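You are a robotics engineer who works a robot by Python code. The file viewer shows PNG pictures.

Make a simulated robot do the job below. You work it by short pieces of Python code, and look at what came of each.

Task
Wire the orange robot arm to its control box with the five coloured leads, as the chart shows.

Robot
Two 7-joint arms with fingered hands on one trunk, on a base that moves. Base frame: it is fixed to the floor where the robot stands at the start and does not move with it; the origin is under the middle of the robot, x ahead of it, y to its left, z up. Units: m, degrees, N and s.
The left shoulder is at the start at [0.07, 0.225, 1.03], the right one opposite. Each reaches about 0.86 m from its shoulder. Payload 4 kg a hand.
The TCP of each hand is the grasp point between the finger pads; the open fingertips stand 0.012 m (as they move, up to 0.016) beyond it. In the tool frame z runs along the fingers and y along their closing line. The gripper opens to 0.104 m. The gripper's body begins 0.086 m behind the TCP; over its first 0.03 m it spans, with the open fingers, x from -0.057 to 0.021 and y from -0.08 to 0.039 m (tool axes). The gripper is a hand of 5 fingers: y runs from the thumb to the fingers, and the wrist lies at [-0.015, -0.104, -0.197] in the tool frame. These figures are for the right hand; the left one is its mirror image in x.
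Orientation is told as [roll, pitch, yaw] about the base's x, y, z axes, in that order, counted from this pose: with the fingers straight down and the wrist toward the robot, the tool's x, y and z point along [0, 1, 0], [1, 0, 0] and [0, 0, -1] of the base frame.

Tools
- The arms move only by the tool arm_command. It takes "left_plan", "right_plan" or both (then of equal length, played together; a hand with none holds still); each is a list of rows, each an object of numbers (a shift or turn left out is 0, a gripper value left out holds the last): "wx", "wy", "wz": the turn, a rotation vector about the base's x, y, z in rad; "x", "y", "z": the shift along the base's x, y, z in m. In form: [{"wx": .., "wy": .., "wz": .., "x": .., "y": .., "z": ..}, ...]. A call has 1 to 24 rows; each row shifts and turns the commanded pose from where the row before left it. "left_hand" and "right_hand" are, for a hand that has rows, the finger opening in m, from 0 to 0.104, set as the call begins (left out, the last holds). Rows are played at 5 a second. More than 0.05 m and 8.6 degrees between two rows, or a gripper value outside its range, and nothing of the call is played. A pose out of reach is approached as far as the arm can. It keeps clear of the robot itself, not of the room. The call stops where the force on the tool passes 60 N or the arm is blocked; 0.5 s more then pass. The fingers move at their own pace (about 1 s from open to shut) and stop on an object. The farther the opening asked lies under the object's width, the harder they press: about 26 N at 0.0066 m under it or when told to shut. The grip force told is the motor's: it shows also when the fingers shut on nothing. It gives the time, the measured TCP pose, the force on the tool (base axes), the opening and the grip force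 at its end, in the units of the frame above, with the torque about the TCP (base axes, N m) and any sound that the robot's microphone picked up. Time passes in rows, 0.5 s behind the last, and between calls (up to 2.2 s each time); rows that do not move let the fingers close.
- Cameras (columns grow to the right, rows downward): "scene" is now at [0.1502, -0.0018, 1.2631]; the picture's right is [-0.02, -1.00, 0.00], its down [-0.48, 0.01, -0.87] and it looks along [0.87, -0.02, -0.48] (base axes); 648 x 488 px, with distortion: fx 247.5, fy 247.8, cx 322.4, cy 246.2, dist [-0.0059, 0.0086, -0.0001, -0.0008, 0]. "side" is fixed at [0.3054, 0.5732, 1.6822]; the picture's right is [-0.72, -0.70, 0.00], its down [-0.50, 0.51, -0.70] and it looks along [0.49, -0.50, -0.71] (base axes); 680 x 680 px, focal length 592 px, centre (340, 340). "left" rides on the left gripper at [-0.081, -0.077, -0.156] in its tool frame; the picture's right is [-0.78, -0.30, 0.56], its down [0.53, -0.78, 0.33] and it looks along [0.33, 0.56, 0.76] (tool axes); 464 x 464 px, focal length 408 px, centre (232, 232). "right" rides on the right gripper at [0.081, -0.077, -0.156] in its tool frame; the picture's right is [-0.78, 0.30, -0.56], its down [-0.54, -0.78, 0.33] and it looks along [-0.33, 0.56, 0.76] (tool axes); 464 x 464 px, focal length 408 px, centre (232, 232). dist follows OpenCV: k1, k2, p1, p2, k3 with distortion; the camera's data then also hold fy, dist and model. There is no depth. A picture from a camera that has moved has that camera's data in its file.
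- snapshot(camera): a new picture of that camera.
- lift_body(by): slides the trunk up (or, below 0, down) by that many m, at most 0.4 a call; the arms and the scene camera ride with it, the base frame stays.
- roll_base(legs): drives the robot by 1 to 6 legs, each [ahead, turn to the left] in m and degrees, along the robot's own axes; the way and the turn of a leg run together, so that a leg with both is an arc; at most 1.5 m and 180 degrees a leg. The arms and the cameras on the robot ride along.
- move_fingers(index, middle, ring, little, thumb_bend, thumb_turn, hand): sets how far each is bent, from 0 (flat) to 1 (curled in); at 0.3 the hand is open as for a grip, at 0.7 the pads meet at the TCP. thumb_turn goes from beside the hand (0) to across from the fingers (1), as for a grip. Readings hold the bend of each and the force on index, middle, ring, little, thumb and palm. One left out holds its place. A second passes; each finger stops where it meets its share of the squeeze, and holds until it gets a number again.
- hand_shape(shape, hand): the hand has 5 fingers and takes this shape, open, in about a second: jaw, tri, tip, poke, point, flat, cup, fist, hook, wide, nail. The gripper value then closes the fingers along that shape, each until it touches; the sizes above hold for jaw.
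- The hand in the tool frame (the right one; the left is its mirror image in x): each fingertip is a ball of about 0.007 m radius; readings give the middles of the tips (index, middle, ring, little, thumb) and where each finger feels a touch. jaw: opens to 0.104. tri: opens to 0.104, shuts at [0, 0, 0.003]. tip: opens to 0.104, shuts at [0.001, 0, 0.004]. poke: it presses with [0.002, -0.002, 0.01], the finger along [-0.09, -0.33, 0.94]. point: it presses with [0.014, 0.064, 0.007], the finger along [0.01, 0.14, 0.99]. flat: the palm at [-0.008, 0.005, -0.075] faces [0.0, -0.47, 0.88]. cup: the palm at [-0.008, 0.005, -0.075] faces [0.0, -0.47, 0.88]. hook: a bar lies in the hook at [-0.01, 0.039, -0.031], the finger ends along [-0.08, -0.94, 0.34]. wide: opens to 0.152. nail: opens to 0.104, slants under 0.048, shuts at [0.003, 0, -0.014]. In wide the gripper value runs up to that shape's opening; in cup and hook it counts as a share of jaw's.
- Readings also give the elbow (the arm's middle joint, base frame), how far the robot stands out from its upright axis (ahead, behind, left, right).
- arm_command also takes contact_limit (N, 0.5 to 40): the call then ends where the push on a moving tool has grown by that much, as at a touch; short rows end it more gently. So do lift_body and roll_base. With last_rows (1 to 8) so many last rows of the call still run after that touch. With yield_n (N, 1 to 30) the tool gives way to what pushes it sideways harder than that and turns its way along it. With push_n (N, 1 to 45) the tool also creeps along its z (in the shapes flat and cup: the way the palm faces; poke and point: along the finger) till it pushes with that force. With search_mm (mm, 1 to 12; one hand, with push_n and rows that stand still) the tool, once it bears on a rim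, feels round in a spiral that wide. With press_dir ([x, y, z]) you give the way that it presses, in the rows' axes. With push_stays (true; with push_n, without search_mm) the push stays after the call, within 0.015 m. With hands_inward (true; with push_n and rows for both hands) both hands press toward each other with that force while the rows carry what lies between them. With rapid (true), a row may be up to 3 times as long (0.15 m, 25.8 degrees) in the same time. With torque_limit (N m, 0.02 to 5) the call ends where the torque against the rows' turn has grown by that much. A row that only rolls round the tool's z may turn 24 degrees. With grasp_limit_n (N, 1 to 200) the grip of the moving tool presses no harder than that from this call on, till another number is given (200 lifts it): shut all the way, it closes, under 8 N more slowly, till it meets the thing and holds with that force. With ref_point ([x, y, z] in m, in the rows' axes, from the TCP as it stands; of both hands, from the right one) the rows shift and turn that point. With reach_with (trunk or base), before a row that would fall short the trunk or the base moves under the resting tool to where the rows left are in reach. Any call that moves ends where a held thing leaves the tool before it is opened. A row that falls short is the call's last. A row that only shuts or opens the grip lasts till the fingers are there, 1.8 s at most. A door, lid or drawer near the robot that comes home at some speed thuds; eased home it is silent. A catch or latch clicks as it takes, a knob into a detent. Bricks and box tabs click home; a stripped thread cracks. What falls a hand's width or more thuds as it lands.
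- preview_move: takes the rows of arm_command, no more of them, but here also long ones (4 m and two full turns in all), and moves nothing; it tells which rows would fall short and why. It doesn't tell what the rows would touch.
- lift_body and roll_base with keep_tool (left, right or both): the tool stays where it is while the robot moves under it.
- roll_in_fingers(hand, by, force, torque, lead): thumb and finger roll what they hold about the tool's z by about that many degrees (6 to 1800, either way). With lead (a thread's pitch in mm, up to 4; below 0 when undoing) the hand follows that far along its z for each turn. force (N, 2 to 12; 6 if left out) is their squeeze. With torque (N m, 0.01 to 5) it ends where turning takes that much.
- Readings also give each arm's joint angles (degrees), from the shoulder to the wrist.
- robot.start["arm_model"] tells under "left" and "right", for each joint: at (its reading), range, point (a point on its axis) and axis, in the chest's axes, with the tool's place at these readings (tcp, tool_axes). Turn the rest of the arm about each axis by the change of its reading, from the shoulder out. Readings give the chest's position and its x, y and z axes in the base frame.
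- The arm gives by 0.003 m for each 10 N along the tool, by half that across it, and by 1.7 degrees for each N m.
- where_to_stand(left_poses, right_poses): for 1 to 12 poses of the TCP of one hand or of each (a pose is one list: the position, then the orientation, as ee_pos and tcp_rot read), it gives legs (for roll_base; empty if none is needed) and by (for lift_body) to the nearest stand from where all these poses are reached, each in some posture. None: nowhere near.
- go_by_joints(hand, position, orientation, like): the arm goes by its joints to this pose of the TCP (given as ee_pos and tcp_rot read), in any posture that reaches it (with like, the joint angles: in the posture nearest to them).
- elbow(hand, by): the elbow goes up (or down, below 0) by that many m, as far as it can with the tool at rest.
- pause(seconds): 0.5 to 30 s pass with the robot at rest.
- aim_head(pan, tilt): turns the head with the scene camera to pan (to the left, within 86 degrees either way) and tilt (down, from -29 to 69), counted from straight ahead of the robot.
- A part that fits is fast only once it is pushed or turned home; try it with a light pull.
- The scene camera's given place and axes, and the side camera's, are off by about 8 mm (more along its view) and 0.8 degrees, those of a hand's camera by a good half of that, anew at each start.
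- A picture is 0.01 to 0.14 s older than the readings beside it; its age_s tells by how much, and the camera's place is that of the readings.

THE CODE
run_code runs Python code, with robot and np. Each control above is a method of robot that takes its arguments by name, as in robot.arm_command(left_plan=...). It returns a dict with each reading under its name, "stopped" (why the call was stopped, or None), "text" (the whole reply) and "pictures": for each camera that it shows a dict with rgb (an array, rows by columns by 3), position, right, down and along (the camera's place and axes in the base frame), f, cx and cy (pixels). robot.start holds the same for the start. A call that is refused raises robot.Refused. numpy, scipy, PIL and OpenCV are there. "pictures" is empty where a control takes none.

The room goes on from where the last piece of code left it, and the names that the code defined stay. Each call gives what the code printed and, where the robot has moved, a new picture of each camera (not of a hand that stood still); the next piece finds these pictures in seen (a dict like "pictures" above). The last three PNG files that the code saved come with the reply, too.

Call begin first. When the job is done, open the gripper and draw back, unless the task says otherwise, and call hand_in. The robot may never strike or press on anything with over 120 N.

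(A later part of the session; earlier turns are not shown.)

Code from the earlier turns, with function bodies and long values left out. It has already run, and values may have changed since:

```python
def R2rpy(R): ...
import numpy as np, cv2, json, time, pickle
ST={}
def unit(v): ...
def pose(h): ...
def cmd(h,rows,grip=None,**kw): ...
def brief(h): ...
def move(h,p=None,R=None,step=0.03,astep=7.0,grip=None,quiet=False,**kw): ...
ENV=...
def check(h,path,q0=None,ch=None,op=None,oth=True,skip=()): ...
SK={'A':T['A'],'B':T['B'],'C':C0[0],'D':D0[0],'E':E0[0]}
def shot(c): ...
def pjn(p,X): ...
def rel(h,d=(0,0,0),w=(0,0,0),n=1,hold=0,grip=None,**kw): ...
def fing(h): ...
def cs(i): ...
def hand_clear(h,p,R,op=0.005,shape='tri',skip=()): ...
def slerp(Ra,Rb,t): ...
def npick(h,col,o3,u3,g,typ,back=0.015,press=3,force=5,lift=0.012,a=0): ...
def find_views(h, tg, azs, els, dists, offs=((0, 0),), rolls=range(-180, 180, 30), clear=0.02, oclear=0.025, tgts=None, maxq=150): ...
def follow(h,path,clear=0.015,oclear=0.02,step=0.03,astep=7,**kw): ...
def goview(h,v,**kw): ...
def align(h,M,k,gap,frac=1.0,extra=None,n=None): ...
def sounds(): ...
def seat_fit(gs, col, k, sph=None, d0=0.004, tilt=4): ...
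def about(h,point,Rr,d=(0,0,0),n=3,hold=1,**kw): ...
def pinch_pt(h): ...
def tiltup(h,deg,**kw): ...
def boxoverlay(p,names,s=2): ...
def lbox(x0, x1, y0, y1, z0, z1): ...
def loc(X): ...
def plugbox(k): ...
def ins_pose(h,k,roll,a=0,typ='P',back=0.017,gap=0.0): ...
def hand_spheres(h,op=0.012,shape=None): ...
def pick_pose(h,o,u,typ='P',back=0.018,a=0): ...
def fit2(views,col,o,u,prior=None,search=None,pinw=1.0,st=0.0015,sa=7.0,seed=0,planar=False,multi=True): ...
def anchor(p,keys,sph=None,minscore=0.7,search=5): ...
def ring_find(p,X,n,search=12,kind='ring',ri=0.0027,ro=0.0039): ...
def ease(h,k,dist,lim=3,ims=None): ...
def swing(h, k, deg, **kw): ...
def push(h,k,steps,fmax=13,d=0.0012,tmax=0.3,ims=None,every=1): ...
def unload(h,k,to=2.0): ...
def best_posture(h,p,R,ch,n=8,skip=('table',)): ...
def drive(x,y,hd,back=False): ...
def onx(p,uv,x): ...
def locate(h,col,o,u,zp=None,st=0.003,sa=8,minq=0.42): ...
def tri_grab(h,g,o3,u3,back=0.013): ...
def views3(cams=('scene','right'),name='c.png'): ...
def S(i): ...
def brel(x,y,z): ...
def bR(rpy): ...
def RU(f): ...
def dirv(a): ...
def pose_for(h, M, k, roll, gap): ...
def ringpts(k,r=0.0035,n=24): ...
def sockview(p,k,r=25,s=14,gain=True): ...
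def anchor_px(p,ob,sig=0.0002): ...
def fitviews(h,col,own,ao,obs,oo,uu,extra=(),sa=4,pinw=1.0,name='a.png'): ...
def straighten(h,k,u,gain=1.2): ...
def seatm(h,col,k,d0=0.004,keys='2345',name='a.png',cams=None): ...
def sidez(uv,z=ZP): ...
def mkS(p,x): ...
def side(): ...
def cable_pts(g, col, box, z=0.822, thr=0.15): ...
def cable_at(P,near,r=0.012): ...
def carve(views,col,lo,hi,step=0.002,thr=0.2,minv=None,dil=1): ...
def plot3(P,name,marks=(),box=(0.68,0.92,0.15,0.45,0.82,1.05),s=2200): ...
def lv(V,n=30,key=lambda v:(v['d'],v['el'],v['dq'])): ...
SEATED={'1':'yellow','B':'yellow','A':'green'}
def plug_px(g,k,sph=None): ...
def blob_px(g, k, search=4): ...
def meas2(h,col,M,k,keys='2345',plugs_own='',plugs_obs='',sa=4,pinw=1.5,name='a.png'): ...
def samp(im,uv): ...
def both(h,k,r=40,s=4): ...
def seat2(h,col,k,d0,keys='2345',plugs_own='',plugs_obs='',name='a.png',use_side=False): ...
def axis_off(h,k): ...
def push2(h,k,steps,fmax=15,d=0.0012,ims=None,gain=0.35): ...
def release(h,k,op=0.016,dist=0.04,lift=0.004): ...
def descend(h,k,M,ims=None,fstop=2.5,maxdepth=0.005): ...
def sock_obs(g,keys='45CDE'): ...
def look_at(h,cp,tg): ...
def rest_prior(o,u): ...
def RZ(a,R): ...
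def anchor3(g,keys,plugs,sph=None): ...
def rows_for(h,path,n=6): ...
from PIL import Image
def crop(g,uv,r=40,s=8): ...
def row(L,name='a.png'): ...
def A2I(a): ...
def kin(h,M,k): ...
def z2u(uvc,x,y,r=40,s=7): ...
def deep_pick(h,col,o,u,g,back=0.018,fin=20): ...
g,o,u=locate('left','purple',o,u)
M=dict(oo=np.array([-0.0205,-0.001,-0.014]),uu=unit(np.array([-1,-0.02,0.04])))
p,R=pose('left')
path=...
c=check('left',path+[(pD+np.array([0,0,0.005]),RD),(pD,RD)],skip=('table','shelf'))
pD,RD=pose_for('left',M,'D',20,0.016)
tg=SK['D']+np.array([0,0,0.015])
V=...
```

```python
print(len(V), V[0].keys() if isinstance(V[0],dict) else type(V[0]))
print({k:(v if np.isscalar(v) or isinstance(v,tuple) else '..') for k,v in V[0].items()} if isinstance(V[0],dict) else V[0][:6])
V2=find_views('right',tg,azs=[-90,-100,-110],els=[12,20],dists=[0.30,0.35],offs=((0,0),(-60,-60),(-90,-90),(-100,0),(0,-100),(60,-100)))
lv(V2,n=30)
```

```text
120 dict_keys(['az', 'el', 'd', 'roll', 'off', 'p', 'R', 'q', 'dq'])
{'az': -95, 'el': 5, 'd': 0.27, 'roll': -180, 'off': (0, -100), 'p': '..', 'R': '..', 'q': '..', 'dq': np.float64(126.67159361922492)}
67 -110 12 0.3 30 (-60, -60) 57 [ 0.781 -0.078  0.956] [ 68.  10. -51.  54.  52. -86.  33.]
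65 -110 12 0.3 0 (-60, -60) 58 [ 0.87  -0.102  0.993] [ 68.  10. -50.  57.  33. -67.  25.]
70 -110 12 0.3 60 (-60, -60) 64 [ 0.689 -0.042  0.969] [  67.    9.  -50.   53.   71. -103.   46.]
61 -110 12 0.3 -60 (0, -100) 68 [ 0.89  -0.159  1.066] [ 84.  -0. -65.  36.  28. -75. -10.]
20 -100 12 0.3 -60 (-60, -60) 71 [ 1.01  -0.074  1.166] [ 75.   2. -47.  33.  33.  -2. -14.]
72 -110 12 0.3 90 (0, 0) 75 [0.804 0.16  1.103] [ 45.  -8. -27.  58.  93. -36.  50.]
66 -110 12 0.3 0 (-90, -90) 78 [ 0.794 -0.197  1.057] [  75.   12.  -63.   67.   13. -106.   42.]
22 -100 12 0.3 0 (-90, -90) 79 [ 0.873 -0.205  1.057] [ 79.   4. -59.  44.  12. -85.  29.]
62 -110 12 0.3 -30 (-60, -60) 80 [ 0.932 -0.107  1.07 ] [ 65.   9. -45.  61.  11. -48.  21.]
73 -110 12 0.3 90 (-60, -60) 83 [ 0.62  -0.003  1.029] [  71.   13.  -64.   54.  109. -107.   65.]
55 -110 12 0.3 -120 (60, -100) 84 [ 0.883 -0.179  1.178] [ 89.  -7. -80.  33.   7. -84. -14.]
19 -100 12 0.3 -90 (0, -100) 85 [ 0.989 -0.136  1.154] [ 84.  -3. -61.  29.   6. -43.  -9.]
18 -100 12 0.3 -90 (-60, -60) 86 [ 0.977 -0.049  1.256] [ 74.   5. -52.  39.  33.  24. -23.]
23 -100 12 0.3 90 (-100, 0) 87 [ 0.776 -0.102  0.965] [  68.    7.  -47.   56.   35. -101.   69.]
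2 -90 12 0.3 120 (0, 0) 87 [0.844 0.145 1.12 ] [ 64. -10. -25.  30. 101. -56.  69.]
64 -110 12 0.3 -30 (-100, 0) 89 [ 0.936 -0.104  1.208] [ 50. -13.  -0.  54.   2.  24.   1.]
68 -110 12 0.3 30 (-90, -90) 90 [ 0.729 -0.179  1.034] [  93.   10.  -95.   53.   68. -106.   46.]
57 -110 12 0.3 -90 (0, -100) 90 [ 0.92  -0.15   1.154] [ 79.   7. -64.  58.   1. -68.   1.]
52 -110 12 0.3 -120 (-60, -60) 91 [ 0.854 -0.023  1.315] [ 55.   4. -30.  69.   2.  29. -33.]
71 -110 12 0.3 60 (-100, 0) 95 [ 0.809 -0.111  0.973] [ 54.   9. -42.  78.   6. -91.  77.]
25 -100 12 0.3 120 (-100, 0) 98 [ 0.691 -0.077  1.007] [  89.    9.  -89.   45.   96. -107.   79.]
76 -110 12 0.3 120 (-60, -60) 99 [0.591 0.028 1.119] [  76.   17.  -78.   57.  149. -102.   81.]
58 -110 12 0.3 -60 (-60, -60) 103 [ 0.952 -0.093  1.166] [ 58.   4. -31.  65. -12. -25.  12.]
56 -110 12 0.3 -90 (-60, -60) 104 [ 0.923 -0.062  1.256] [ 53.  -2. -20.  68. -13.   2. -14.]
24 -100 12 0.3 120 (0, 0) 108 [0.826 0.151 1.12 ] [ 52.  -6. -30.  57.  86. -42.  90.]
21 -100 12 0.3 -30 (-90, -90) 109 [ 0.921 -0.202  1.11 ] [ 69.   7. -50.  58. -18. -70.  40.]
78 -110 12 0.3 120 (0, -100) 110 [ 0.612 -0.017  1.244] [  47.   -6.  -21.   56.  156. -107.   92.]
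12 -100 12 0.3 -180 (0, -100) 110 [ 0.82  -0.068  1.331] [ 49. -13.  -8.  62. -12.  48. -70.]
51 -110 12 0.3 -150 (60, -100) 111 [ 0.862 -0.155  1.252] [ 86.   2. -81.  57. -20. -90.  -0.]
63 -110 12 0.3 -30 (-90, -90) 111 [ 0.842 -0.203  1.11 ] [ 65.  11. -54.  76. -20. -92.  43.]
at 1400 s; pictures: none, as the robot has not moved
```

```python
V3=find_views('right',tg,azs=[-95,-102],els=[8],dists=[0.27],offs=((0,0),(-60,-60),(-100,0),(-50,0),(0,-60),(-90,-90)),clear=0.04,oclear=0.04)
lv(V3,n=14)
```

```text
11 -102 8 0.27 -120 (0, -60) 68 [0.988 0.029 1.196] [ 83.  -1. -73.  36.  41.  -3. -49.]
2 -95 8 0.27 -150 (0, -60) 85 [0.95  0.06  1.262] [ 76.  -1. -57.  38.   9.  23. -51.]
13 -102 8 0.27 -90 (-60, -60) 85 [ 0.97  -0.035  1.232] [ 65.  -2. -32.  40.  13.  23. -22.]
18 -102 8 0.27 120 (0, -60) 86 [0.682 0.095 1.198] [ 57.  -2. -41.  44. 152. -86.  68.]
15 -102 8 0.27 90 (-100, 0) 92 [ 0.772 -0.06   0.936] [ 64.   4. -46.  56.  34. -98.  73.]
4 -95 8 0.27 120 (-50, 0) 99 [0.758 0.098 0.993] [ 63.  -2. -37.  41.  76. -83.  81.]
16 -102 8 0.27 120 (-100, 0) 102 [ 0.687 -0.036  0.978] [  80.    7.  -76.   47.   86. -107.   84.]
9 -102 8 0.27 -150 (0, -60) 106 [0.926 0.052 1.262] [ 65.  -1. -42.  56. -15.   7. -45.]
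14 -102 8 0.27 -30 (-90, -90) 112 [ 0.911 -0.175  1.075] [ 66.   4. -50.  58. -22. -72.  47.]
10 -102 8 0.27 -120 (-60, -60) 113 [ 0.895 -0.01   1.292] [ 66.   2. -44.  42.  19.  51. -33.]
1 -95 8 0.27 -180 (0, -60) 114 [0.86  0.071 1.286] [ 61.  -5. -32.  48. -23.  44. -62.]
17 -102 8 0.27 120 (-50, 0) 114 [0.741 0.113 0.993] [ 55.   1. -37.  59.  71. -79.  96.]
3 -95 8 0.27 -90 (-90, -90) 118 [ 0.954 -0.147  1.211] [ 65.  -2. -45.  34.  75.  56. -57.]
5 -95 8 0.27 150 (-50, 0) 127 [0.719 0.111 1.058] [ 68.  -2. -40.  41.  93. -96. 109.]
at 1400 s; pictures: none, as the robot has not moved
```

```python
goview('right',V3[15])
M=meas2('left','purple',M,'D','D','','',sa=4); fing('left')
```

```text
right pos [0.7703, -0.0604, 0.9356] rot [4.6, 25.8, -42.4] F [0.7, -0.5, -0.5] open 0.019 gf 0.1 q [66.1, 5.5, -51.6, 56.1, 39.5, -96.1, 75.8] stop None
   marks left []
   marks right []
plug world [0.875  0.2503 1.0893] [ 0.0378  0.0198 -0.9991] tip [0.8753 0.2505 1.0803] | tool [-0.0194 -0.0012 -0.0125] [-0.9963 -0.022   0.0826] [(143, 0.64)] 0.639 [[0.3, 0.4], [0.0, 0.1]]
   tip-socket mm [ 1.11  0.75 16.9 ] depth -16.9 lateral 1.3 tilt 2.4
  left open 0.0057 gf 20.0 ff [17.5, 0.0, 0.0, 0.0, 17.3, 0.0] F [-0.26, -0.03, -0.82] tips [-0.004, 0.0087, -0.0133] [-0.0023, -0.0103, -0.0162] ['left_touch: [[-0.0039, 0.0051, -0.0136], -, -, -, [-0.0033, -0.0063, -0.0149]]']
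at 1405 s; pictures: scene, right, side, a.png
```

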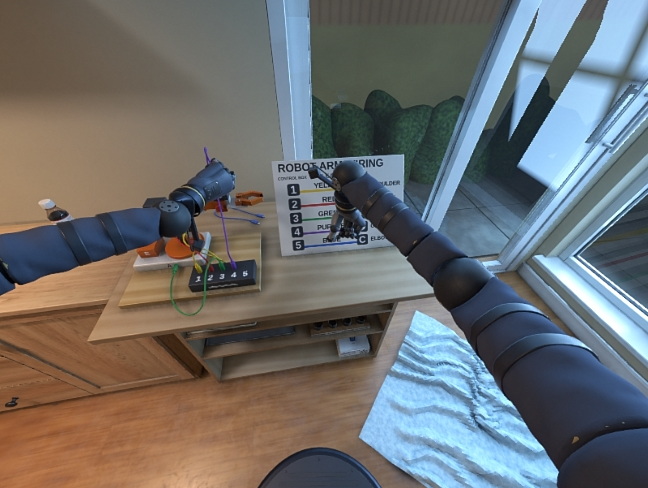

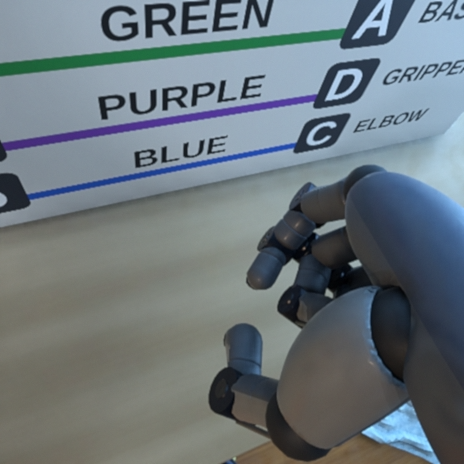

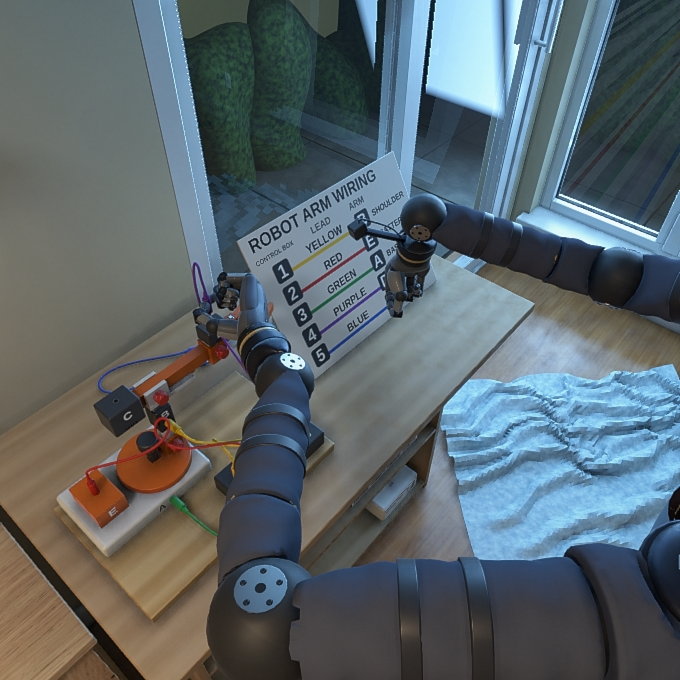

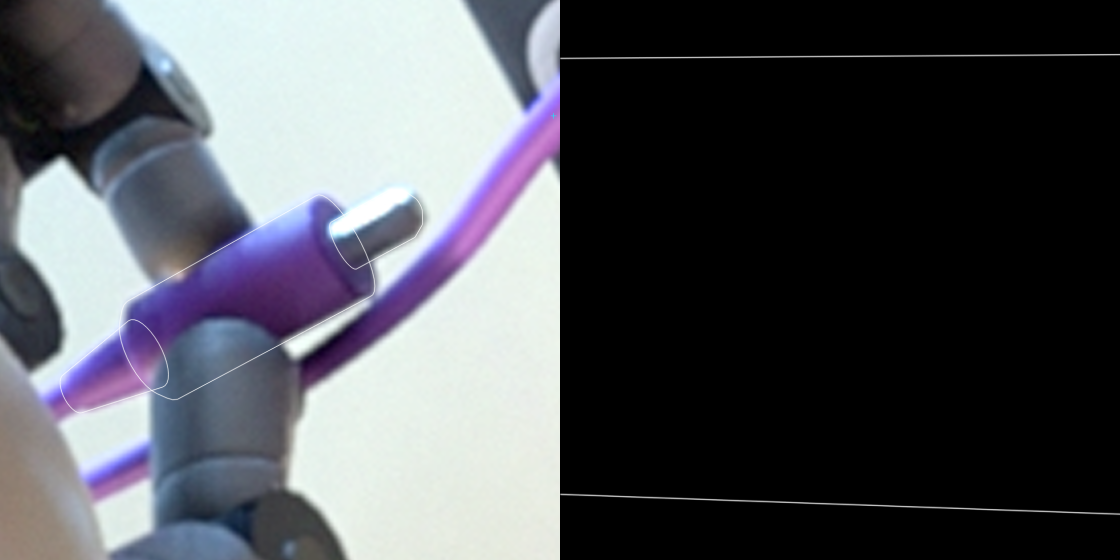

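```python
V3=find_views('right',tg,azs=[-92,-102],els=[8,14],dists=[0.28],offs=((0,0),(-0.2,-0.2),(-0.3,0),(0,-0.3),(-0.3,-0.3)),clear=0.035,oclear=0.04)
lv(V3,n=20)
def tgpix(v,X):
    g=shot_cache['right']; t,R=pose('right')
    cp=R.T@(np.array(g['position'])-t); A=np.array([R.T@np.array(g[k]) for k in ('right','down','along')])
    x=A@(v['R'].T@(X-v['p'])-cp); return np.round(232+408*x[:2]/x[2]),round(x[2],3)
shot_cache={'right':shot('right')}
for i in np.argsort([v['dq'] for v in V3])[:20]: print(i,tgpix(V3[i],tg))
```

```text
at 1405 s; pictures: none, as the robot has not moved
```

```python
print(len(V3))
V3=find_views('right',tg,azs=[-92,-102,-110],els=[8,14],dists=[0.28,0.32],offs=((0,0),(-0.15,-0.15),(-0.3,0),(0,-0.3),(-0.3,-0.3)),clear=0.025,oclear=0.025)
lv(V3,n=20)
for i in np.argsort([v['dq'] for v in V3])[:20]: print(i,tgpix(V3[i],tg))
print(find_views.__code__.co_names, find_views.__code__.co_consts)
```

```text
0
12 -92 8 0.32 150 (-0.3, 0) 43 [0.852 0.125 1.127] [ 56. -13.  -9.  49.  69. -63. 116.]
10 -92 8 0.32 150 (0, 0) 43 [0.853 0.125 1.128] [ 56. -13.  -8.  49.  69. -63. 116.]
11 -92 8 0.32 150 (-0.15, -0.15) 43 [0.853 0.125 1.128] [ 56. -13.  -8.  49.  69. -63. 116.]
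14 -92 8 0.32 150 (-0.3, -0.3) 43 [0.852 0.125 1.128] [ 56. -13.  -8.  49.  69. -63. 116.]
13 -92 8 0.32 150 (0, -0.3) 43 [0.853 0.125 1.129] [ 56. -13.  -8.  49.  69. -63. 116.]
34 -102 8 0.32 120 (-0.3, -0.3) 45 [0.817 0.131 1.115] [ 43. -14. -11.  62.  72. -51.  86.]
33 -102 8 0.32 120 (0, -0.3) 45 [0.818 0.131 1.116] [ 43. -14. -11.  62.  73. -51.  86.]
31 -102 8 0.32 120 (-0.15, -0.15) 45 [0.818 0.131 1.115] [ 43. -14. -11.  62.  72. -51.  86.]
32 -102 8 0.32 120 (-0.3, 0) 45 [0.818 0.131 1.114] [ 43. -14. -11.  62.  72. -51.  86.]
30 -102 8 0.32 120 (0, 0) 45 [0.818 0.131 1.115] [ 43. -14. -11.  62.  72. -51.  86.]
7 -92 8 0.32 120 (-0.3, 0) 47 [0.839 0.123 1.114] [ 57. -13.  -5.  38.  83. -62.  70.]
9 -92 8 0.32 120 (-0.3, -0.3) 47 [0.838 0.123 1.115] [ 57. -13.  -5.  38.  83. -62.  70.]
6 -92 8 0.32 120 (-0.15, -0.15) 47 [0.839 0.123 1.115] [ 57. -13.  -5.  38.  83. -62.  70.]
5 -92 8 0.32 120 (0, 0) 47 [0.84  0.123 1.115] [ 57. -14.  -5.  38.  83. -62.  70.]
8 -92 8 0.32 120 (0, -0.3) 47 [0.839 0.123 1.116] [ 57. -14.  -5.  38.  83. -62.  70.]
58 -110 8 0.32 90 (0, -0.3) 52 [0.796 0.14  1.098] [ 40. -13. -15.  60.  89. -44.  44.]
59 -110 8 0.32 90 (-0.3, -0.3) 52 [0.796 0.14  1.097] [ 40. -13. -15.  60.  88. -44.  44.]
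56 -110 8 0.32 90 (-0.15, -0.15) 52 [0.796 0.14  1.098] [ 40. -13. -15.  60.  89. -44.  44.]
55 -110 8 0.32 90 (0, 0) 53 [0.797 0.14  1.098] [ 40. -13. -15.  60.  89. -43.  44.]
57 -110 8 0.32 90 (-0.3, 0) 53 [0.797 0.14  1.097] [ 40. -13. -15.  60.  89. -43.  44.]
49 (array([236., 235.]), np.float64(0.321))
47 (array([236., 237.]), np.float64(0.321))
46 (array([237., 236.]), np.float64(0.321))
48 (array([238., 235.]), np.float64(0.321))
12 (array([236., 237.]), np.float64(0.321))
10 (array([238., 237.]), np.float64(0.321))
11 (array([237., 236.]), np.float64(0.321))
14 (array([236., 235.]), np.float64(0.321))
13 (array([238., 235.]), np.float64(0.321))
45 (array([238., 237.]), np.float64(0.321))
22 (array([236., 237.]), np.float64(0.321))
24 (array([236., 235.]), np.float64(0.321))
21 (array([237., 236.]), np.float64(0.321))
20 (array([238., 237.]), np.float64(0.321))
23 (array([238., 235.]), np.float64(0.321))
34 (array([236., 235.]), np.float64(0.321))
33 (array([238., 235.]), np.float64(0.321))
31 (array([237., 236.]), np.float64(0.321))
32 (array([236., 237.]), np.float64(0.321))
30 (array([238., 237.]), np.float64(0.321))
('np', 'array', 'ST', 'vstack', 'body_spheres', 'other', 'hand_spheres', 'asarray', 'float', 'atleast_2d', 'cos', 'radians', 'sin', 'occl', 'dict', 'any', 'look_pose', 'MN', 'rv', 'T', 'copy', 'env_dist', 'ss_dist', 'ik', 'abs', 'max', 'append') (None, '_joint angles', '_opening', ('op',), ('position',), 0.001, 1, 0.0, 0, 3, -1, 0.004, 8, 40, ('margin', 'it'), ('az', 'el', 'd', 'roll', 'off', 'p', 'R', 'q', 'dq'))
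at 1405 s; pictures: none, as the robot has not moved
```

```python
V3=find_views('right',tg,azs=[-92,-102],els=[8,14],dists=[0.27],offs=((-15,-15),(-18,0),(0,-18),(-20,-10),(-10,-20)),clear=0.03,oclear=0.035)
lv(V3,n=14)
for i in np.argsort([v['dq'] for v in V3])[:14]: print(i,tgpix(V3[i],tg))
```

```text
9 -102 8 0.27 120 (-20, -10) 36 [0.766 0.168 1.073] [ 47. -13. -15.  57.  73. -69.  86.]
2 -92 8 0.27 150 (-18, 0) 39 [0.804 0.163 1.093] [ 60. -14. -13.  42.  70. -76. 112.]
8 -102 8 0.27 120 (-15, -15) 39 [0.761 0.17  1.094] [ 47. -14. -12.  55.  77. -69.  83.]
3 -92 8 0.27 150 (-20, -10) 43 [0.784 0.156 1.119] [ 61. -14.  -9.  40.  77. -82. 109.]
0 -92 8 0.27 120 (-15, -15) 46 [0.776 0.151 1.094] [ 63. -14.  -8.  26.  85. -79.  67.]
11 -102 8 0.27 150 (-20, -10) 47 [0.769 0.174 1.119] [ 49. -15. -13.  62.  69. -73. 123.]
1 -92 8 0.27 120 (-10, -20) 50 [0.771 0.15  1.116] [ 64. -15.  -5.  24.  89. -81.  65.]
7 -102 8 0.27 90 (-10, -20) 51 [0.756 0.162 1.064] [ 56. -14. -12.  32.  90. -73.  37.]
10 -102 8 0.27 150 (-18, 0) 51 [0.79  0.177 1.093] [ 49. -15. -16.  62.  60. -69. 127.]
14 -102 14 0.27 120 (-20, -10) 34 [0.766 0.167 1.083] [ 50. -12. -18.  59.  68. -71.  94.]
13 -102 14 0.27 120 (-15, -15) 37 [0.761 0.172 1.105] [ 49. -13. -15.  58.  72. -71.  91.]
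6 -92 14 0.27 150 (-20, -10) 40 [0.784 0.161 1.129] [ 63. -14. -11.  42.  74. -83. 114.]
5 -92 14 0.27 150 (-18, 0) 41 [0.804 0.165 1.102] [ 63. -14. -15.  43.  66. -78. 117.]
4 -92 14 0.27 120 (-15, -15) 41 [0.776 0.154 1.105] [ 63. -13. -11.  32.  81. -80.  75.]
14 (array([ 90., 162.]), np.float64(0.251))
9 (array([ 90., 162.]), np.float64(0.251))
13 (array([128., 126.]), np.float64(0.253))
2 (array([107., 237.]), np.float64(0.258))
8 (array([128., 126.]), np.float64(0.253))
6 (array([ 90., 162.]), np.float64(0.251))
5 (array([107., 237.]), np.float64(0.258))
4 (array([128., 126.]), np.float64(0.253))
3 (array([ 90., 162.]), np.float64(0.251))
12 (array([165.,  88.]), np.float64(0.251))
0 (array([128., 126.]), np.float64(0.253))
11 (array([ 90., 162.]), np.float64(0.251))
1 (array([165.,  88.]), np.float64(0.251))
7 (array([165.,  88.]), np.float64(0.251))
at 1405 s; pictures: none, as the robot has not moved
```

```python
v=V3[9]
p,R=pose('right')
path=[(np.array([0.72,-0.02,1.03]),slerp(R,v['R'],0.6)),(v['p']+np.array([-0.01,-0.06,-0.01]),v['R']),(v['p'],v['R'])]
c=check('right',path); print(c)
if c['ik']<0.003 and c['env']>0.02 and c['other']>0.025:
    follow('right',path,step=0.02)
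    M=meas2('left','purple',M,'D','D','','',sa=4); fing('left')
```

```text
{'ik': np.float64(0.0002), 'env': 0.0442, 'what': 'grip:4', 'other': 0.058, 'q': array([ 48., -12., -16.,  57.,  73., -68.,  86.])}
right pos [0.7665, 0.169, 1.0725] rot [129.9, 56.4, 39.6] F [0.0, 0.2, -0.7] open 0.019 gf 0.1 q [53.2, -1.9, -38.5, 55.9, 95.6, -55.4, 87.4] stop None
   marks left []
   marks right [('D', [-0.6, 1.4], 17)]
   anchor right [ 0.4 -0.2 -0.5] [-0.05  0.   -0.04]
plug world [0.8741 0.2505 1.0889] [-0.0258  0.0205 -0.9995] tip [0.8739 0.2507 1.0799] | tool [-0.0199 -0.0015 -0.0132] [-0.9987 -0.0449  0.0232] [(143, 0.66), (70, 0.51)] 0.605 [[-0.4, 0.8], [0.1, -0.1]]
   tip-socket mm [-0.32  0.96 16.46] depth -16.5 lateral 1.0 tilt 1.9
  left open 0.0057 gf 19.8 ff [17.5, 0.0, 0.0, 0.1, 17.2, 0.0] F [-0.19, 0.17, -0.37] tips [-0.004, 0.0087, -0.0133] [-0.0023, -0.0103, -0.0162] ['left_touch: [[-0.0039, 0.0051, -0.0134], -, -, -, [-0.0025, -0.006, -0.0143]]']
at 1410 s; pictures: scene, right, side, a.png
```

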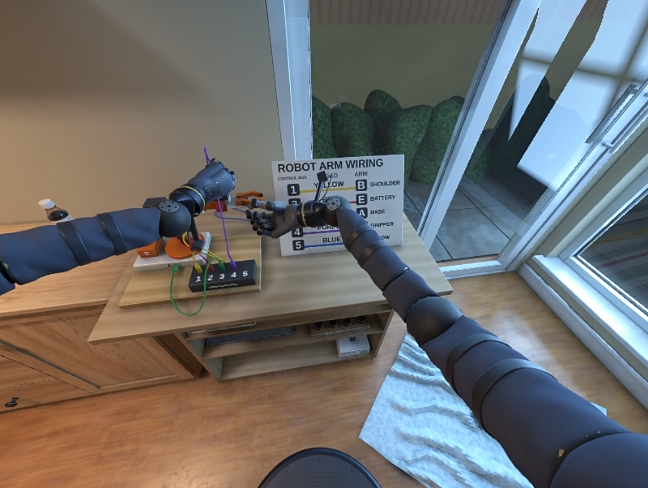

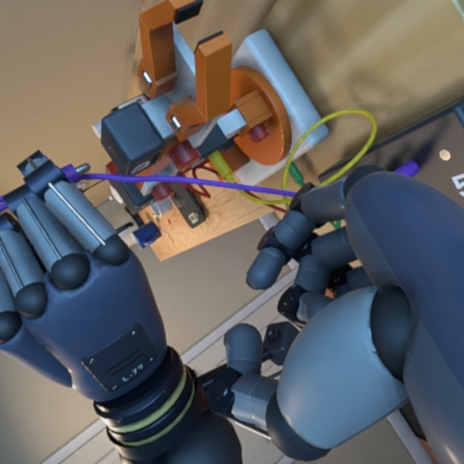

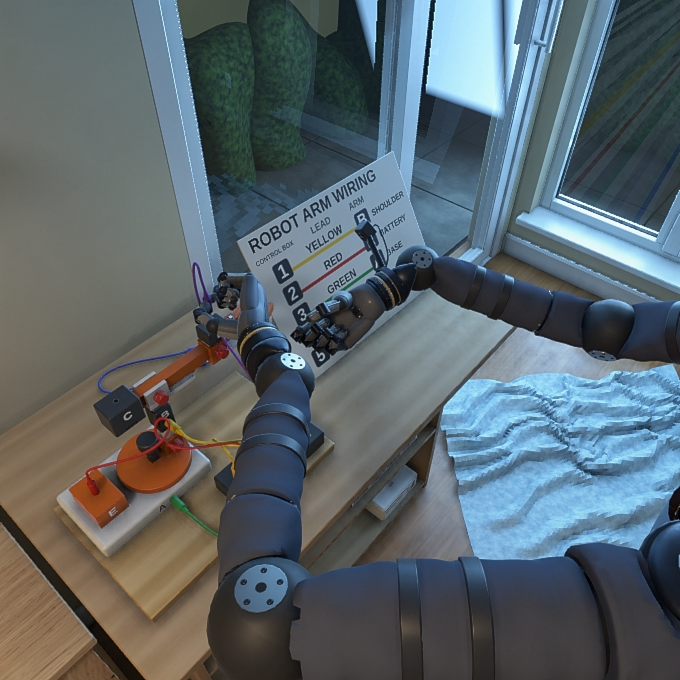

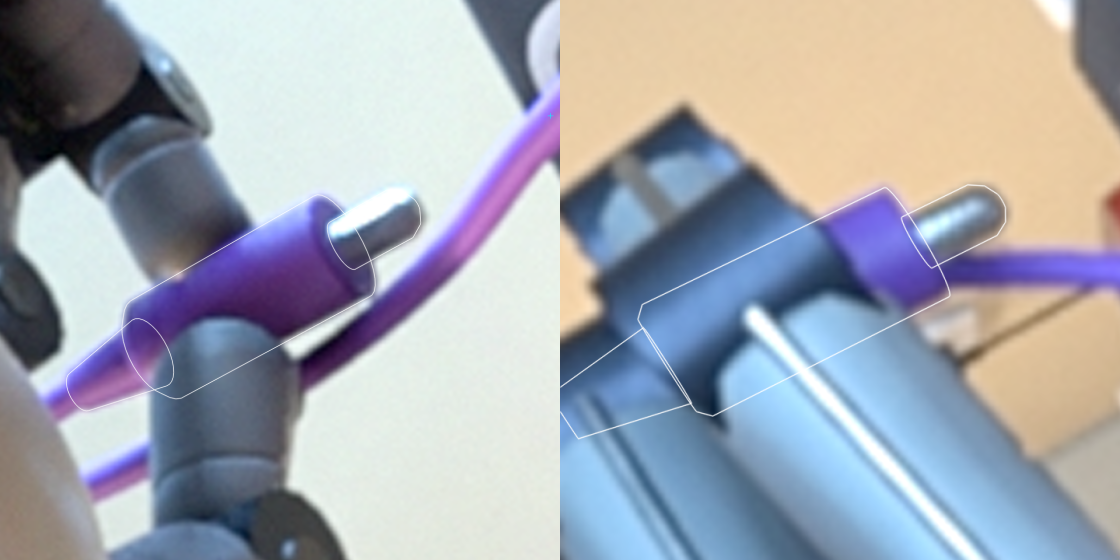

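```python
import cv2
def boxover(g,key,r=70,s=5,hs=None):
    c_,h_,R_=ENV[key]
    if hs is not None: h_=hs
    C=np.array([c_+R_@(h_*np.array([a,b,c])) for a in(-1,1) for b in(-1,1) for c in (-1,1)])
    uv=np.array(pjn(g,C)); m=np.array(pjn(g,SK[key])).ravel()
    im=np.array(crop(g,m,r,s)).astype(float); im=np.clip(255*(im/255)**0.6,0,255).astype(np.uint8).copy()
    f=lambda q:(int(round((q[0]-int(m[0])+r+0.5)*s)),int(round((q[1]-int(m[1])+r+0.5)*s)))
    for i in range(8):
        for j in range(i):
            if bin(i^j).count('1')==1: cv2.line(im,f(uv[i]),f(uv[j]),(255,255,0),1)
    cv2.circle(im,f(m),3,(0,255,255),1)
    return Image.fromarray(im)
gl=shot('left'); gr=shot('right')
row([boxover(gl,'D',80,4),boxover(gr,'D',53,6)])
```

```text
at 1410 s; pictures: a.png
```

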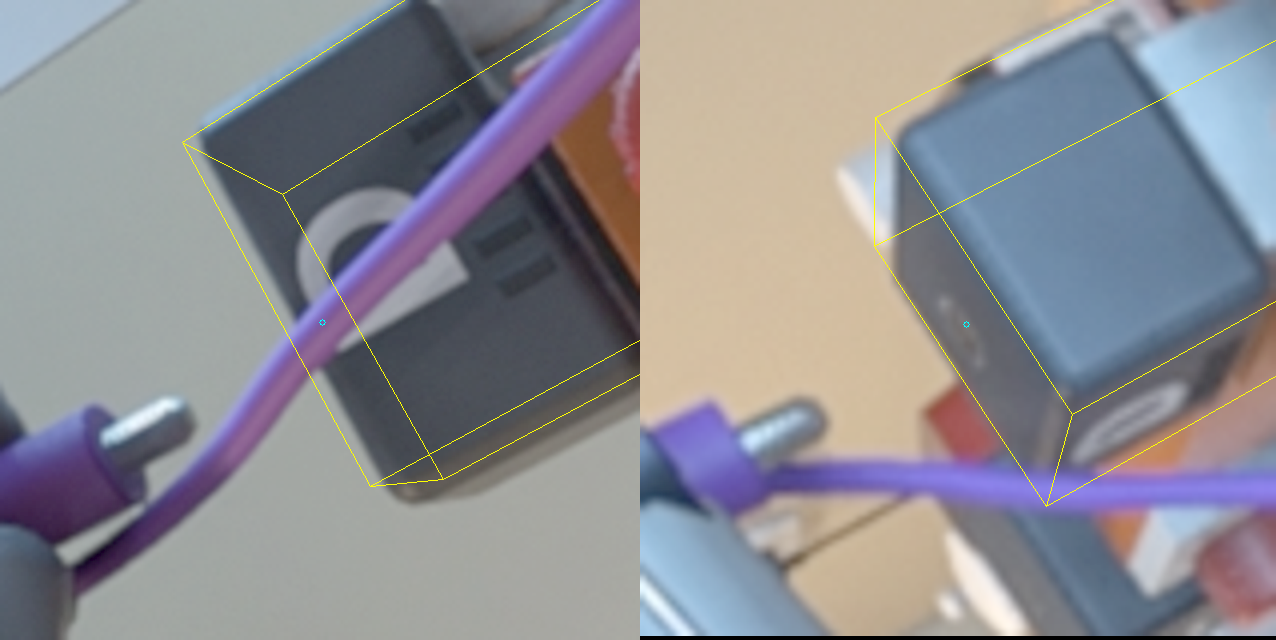

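```python
dd=np.array([0.0,-0.0005,0])
M['o']=M['o']+dd; M['tip']=M['tip']+dd
align('left',M,'D',0.008,0.8)
print(kin('left',M,'D'))
M=meas2('left','purple',M,'D','D','','',sa=2)
```

```text
align d [-0.3  0.  -8.2] deg 1.5 clear (0.0252, 'D:19')
[-0.86 -0.38  9.5 ]
   marks left []
   marks right [('D', [-0.6, 1.4], 12)]
   anchor right [ 0.4 -0.2 -0.5] [-0.05  0.   -0.04]
plug world [0.8738 0.25   1.0812] [ 0.0102  0.0055 -0.9999] tip [0.8739 0.2501 1.0722] | tool [-0.0205 -0.0016 -0.0131] [-0.9981 -0.0505  0.0347] [(146, 0.67), (69, 0.52)] 0.617 [[-1.4, 1.6], [0.2, -0.2]]
   tip-socket mm [-0.31  0.33  8.78] depth -8.8 lateral 0.5 tilt 0.7
at 1411 s; pictures: scene, left, side, a.png
```

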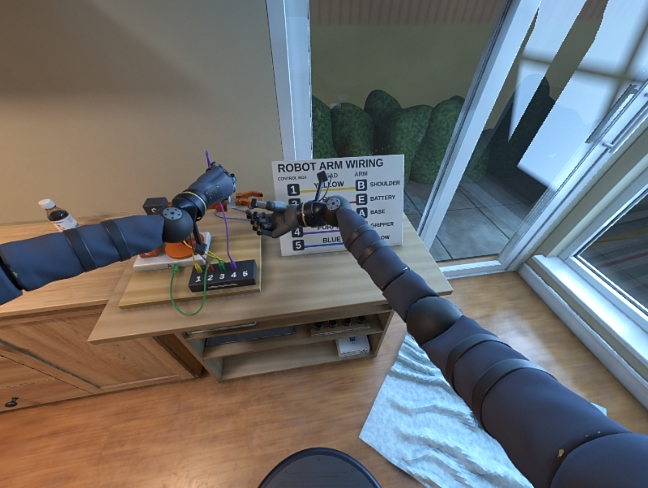

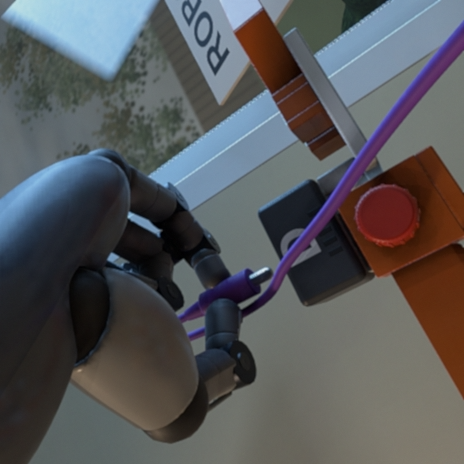

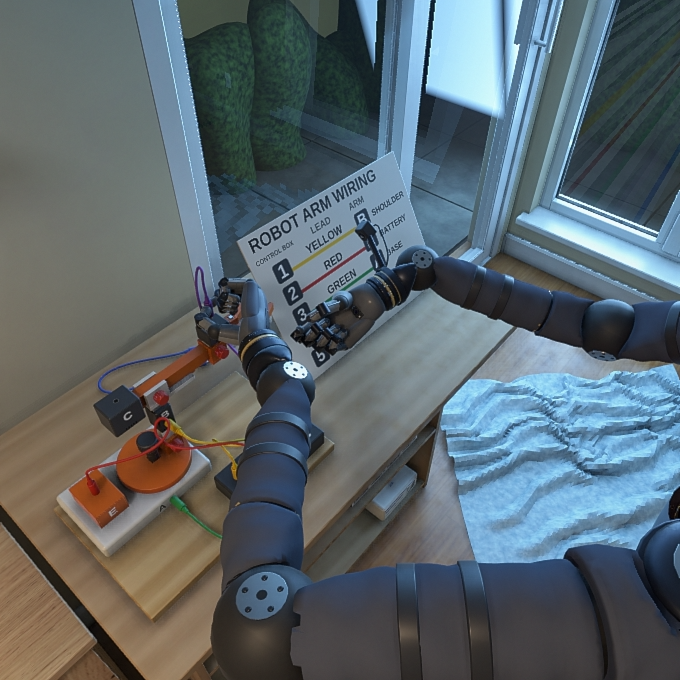

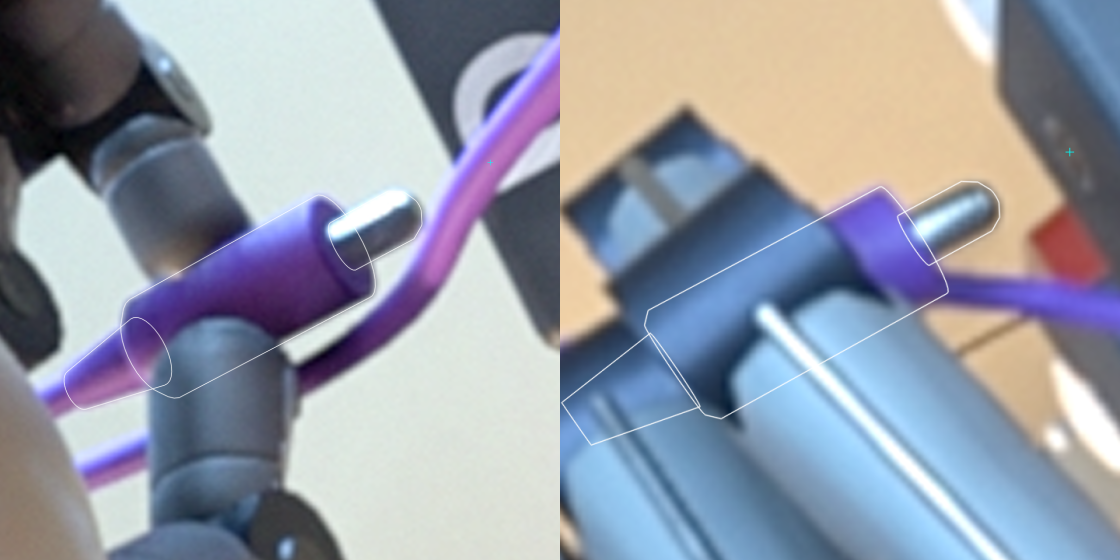

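```python
ims=[]
descend('left','D',M,ims)
fing('left')
row([A2I(i).resize((360,360)) for i in ims[-4:]])
```

```text
down depth -5.7 lat [-0.1  0.9  0. ] F [ 0.3 -0.4  0.4]
  down depth -3.9 lat [-0.5  1.2  0. ] F [ 0.1  0.2 -0.2]
  down depth -2.4 lat [ 1. -1.  0.] F [0.3 0.2 0.1]
  down depth -0.5 lat [ 0.2 -0.   0. ] F [-0.   0.2  0.2]
  down depth 0.4 lat [-0.4 -0.5  0. ] F [ 0.4 -0.1  0.4]
  down depth 2.1 lat [ 0.5 -0.6  0. ] F [-0.1 -0.4  1.4]
  down depth 1.8 lat [-0.3  0.2  0. ] F [ 0.3 -0.6  2.1]
  down depth 2.3 lat [-0.5 -0.   0. ] F [-0.2 -0.7  2.5]
  left open 0.0052 gf 19.8 ff [17.4, 0.0, 0.0, 0.1, 17.0, 0.0] F [-0.25, -0.7, 2.53] tips [-0.004, 0.0087, -0.0133] [-0.0023, -0.0103, -0.0162] ['left_touch: [[-0.0024, 0.0047, -0.0136], -, -, -, [-0.0016, -0.0055, -0.015]]']
at 1419 s; pictures: scene, left, side, a.png
```

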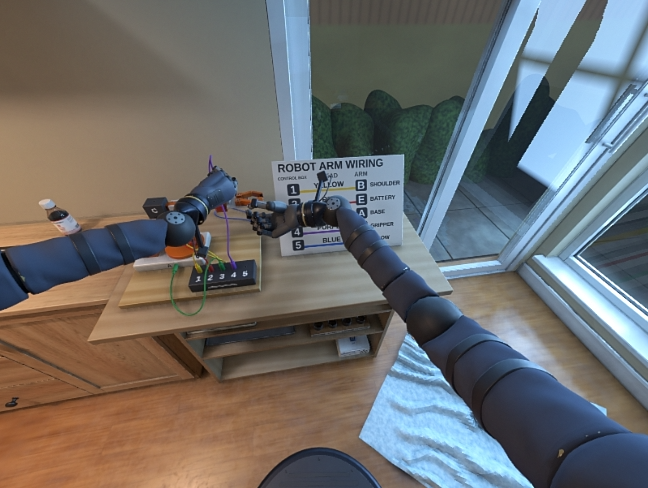

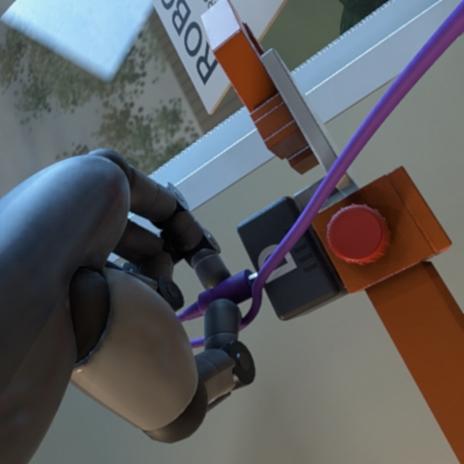

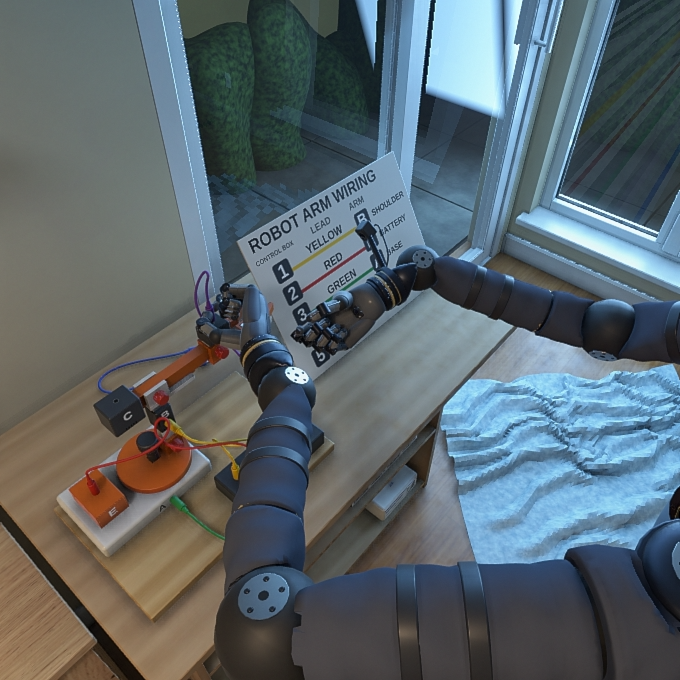

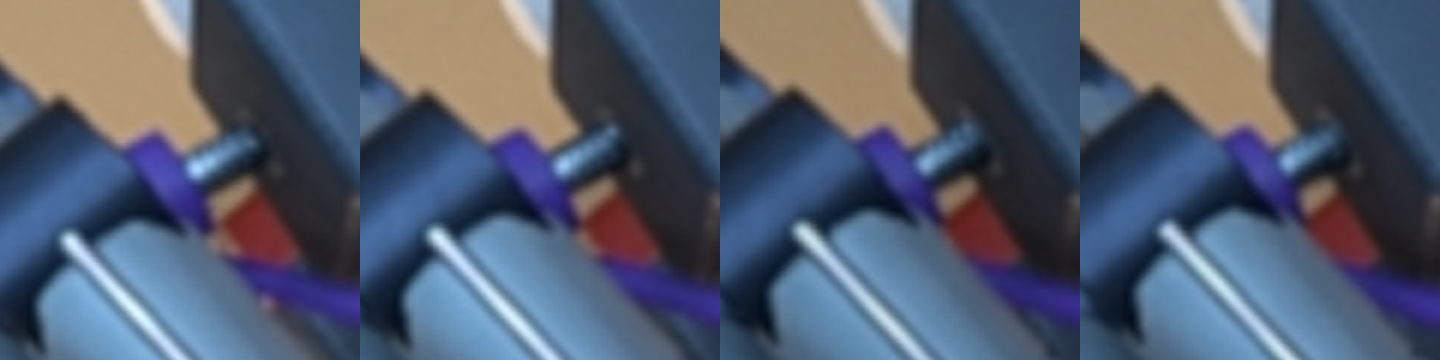

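```python
cmd('left',[{}]*2,grip=0.0,grasp_limit_n=24); fing('left')
swing('left','D',5)
ims=[]
push2('left','D',15,15,ims=ims,gain=0.2)
fing('left')
sel=ims[::max(1,len(ims)//4)][:4]+ims[-1:]
row([A2I(i).resize((300,300)) for i in sel])
```

```text
left open 0.0051 gf 23.7 ff [21.0, 0.0, 0.0, 0.0, 20.3, 0.0] F [-0.1, -0.15, 2.88] tips [-0.004, 0.0087, -0.0133] [-0.0023, -0.0103, -0.0162] ['left_touch: [[-0.0034, 0.0055, -0.0135], -, -, -, [-0.0024, -0.0056, -0.0165]]']
  push 0 h 22.9 off [-0.1 -1.2  0. ] Fax 3.1 lat [ 0.6 -0.2  0. ] T [-0.03 -0.    0.  ] 20.9 20.2 0.0 []
  push 1 h 22.7 off [ 0.1 -0.8  0. ] Fax 4.1 lat [ 0.9 -0.8  0. ] T [-0.03  0.   -0.02] 21.1 20.0 0.1 []
  push 2 h 23.8 off [-0.7 -0.7  0. ] Fax 5.0 lat [ 1.1 -1.   0. ] T [-0.02 -0.04 -0.02] 21.1 20.0 0.1 []
  push 3 h 23.0 off [-0.8 -0.2  0. ] Fax 5.8 lat [ 1.2 -1.3  0. ] T [-0.04 -0.07  0.02] 21.3 20.0 0.1 []
  push 4 h 22.8 off [-0.7 -0.2  0. ] Fax 6.3 lat [ 1.2 -1.2  0. ] T [ 0.03 -0.06 -0.01] 21.4 19.8 0.1 []
  push 5 h 22.0 off [ 1.2 -1.6  0. ] Fax 7.2 lat [ 1.2 -1.3  0. ] T [ 0.03 -0.05 -0.04] 21.3 19.8 0.1 []
  push 6 h 21.7 off [ 1.2 -1.8  0. ] Fax 8.1 lat [ 1.  -1.5  0. ] T [-0.01 -0.01  0.01] 21.3 19.8 0.1 []
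  push 7 h 21.0 off [ 0.4 -0.7  0. ] Fax 8.9 lat [ 1.1 -2.2  0. ] T [-0.05 -0.06  0.01] 21.5 19.7 0.0 []
  push 8 h 19.1 off [ 0.9 -1.1  0. ] Fax 10.7 lat [ 1.3 -2.5  0. ] T [-0.07 -0.02 -0.02] 21.7 19.6 0.1 []
  push 9 h 18.9 off [ 0.8 -1.1  0. ] Fax 10.9 lat [ 1.3 -2.1  0. ] T [-0.03 -0.02  0.  ] 21.7 19.6 0.1 []
  push 10 h 16.9 off [ 0.2 -2.7  0. ] Fax 8.7 lat [ 1.6 -2.4  0. ] T [ 0.01 -0.07 -0.03] 21.8 19.7 0.0 []
  push 11 h 17.1 off [-0.1 -2.5  0. ] Fax 9.6 lat [ 1.6 -2.5  0. ] T [-0.04 -0.04 -0.03] 21.9 19.5 0.0 []
  push 12 h 16.8 off [-0.1 -2.4  0. ] Fax 10.4 lat [ 1.1 -2.3  0. ] T [-0.07 -0.05  0.01] 21.9 19.5 0.1 []
  push 13 h 16.6 off [-0.1 -2.1  0. ] Fax 11.5 lat [ 1.2 -3.1  0. ] T [-0.07 -0.06 -0.01] 22.3 19.8 0.0 []
  push 14 h 15.0 off [-1.3 -0.3  0. ] Fax 13.2 lat [ 1.8 -3.1  0. ] T [-0.06 -0.06 -0.05] 22.8 19.6 0.1 []
  left open 0.0049 gf 24.5 ff [22.8, 0.1, 0.1, 0.1, 19.6, 0.1] F [1.78, -3.12, 13.25] tips [-0.0036, 0.0086, -0.0135] [-0.0007, -0.0096, -0.0159] ['left_touch: [[-0.0029, 0.006, -0.0138], -, -, -, [-0.0018, -0.0052, -0.0165]]']
at 1434 s; pictures: scene, left, side, a.png
```

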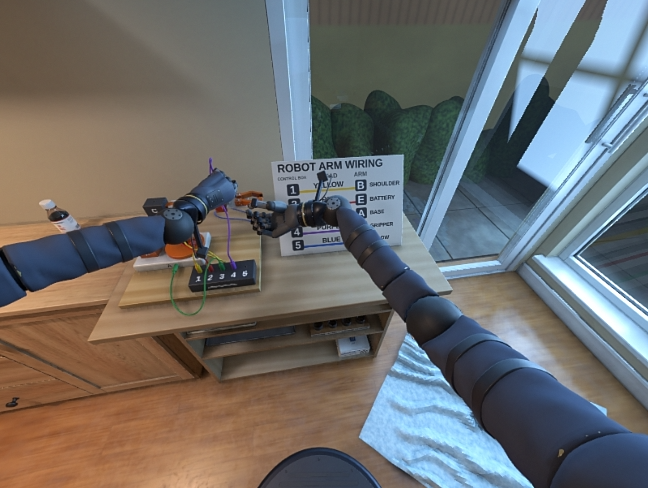

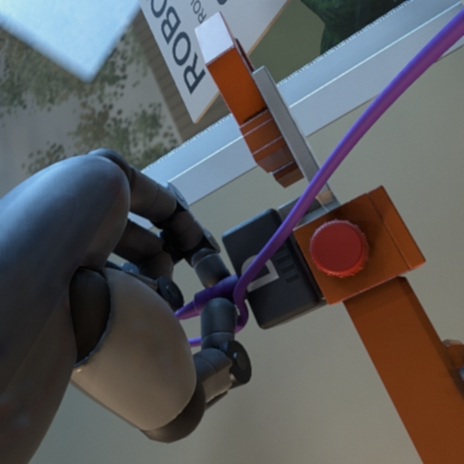

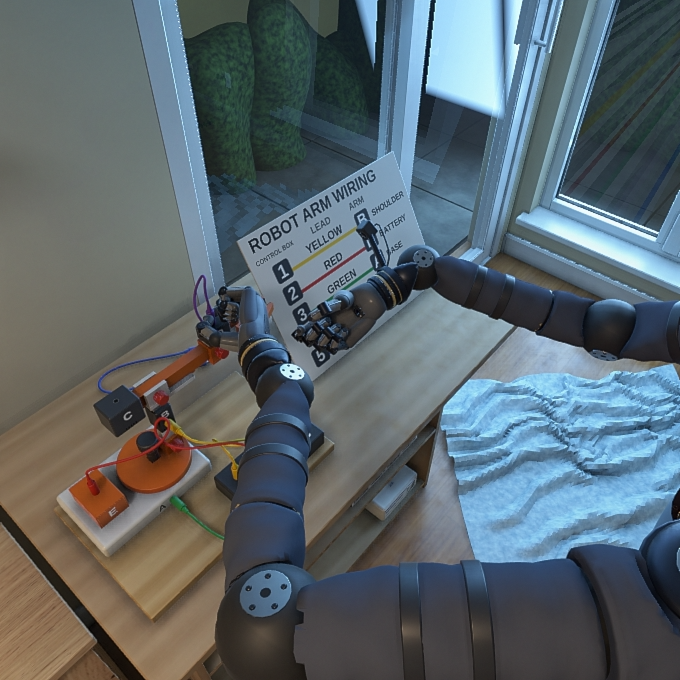

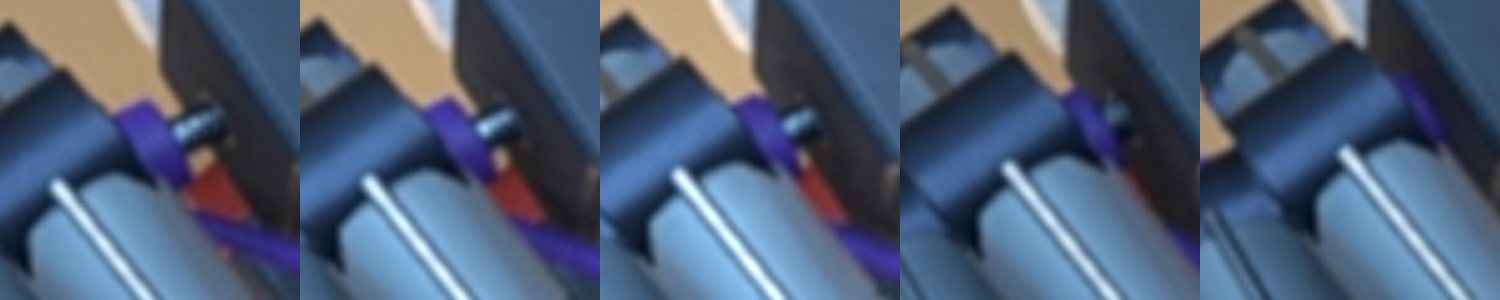

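```python
push2('left','D',2,15,gain=0.2)
release('left','D')
SEATED['D']='purple'; ENV['pD']=plugbox('D')
r=seat2('left','purple','D',0.0005,'','','')
```

```text
push 0 h 14.7 off [-1.4 -0.2  0. ] Fax 14.3 lat [ 1.2 -3.2  0. ] T [-0.06 -0.04 -0.01] 22.7 19.2 0.0 []
  push 1 h 14.8 off [-0.9  0.8  0. ] Fax 15.1 lat [ 1.5 -2.5  0. ] T [-0.1  -0.03 -0.  ] 22.4 19.7 0.1 []
  unloaded [0.66, -2.62, 1.92]
  left open 0.0173 gf 0.2 ff [0.1, 0.0, 0.0, 0.0, 0.1, 0.0] F [0.16, -0.88, 0.81] tips [-0.0033, 0.0161, -0.0136] [-0.003, -0.0162, -0.0149] []
left pos [0.874, 0.2512, 1.0842] rot [83.7, -2.5, -69.5] F [0.0, -0.9, 0.2] open 0.0171 gf 0.1 q [81.0, 53.5, -97.3, 96.3, -22.0, -33.4, 25.7] stop None
   marks left []
   marks right []
  out 0.3 mm u [-0.002 -0.004 -1.   ] 0.389 [(184, 0.3), (151, 0.51)] pinch [-38.   -8.8  33.3]
at 1445 s; pictures: scene, left, side, a.png
```

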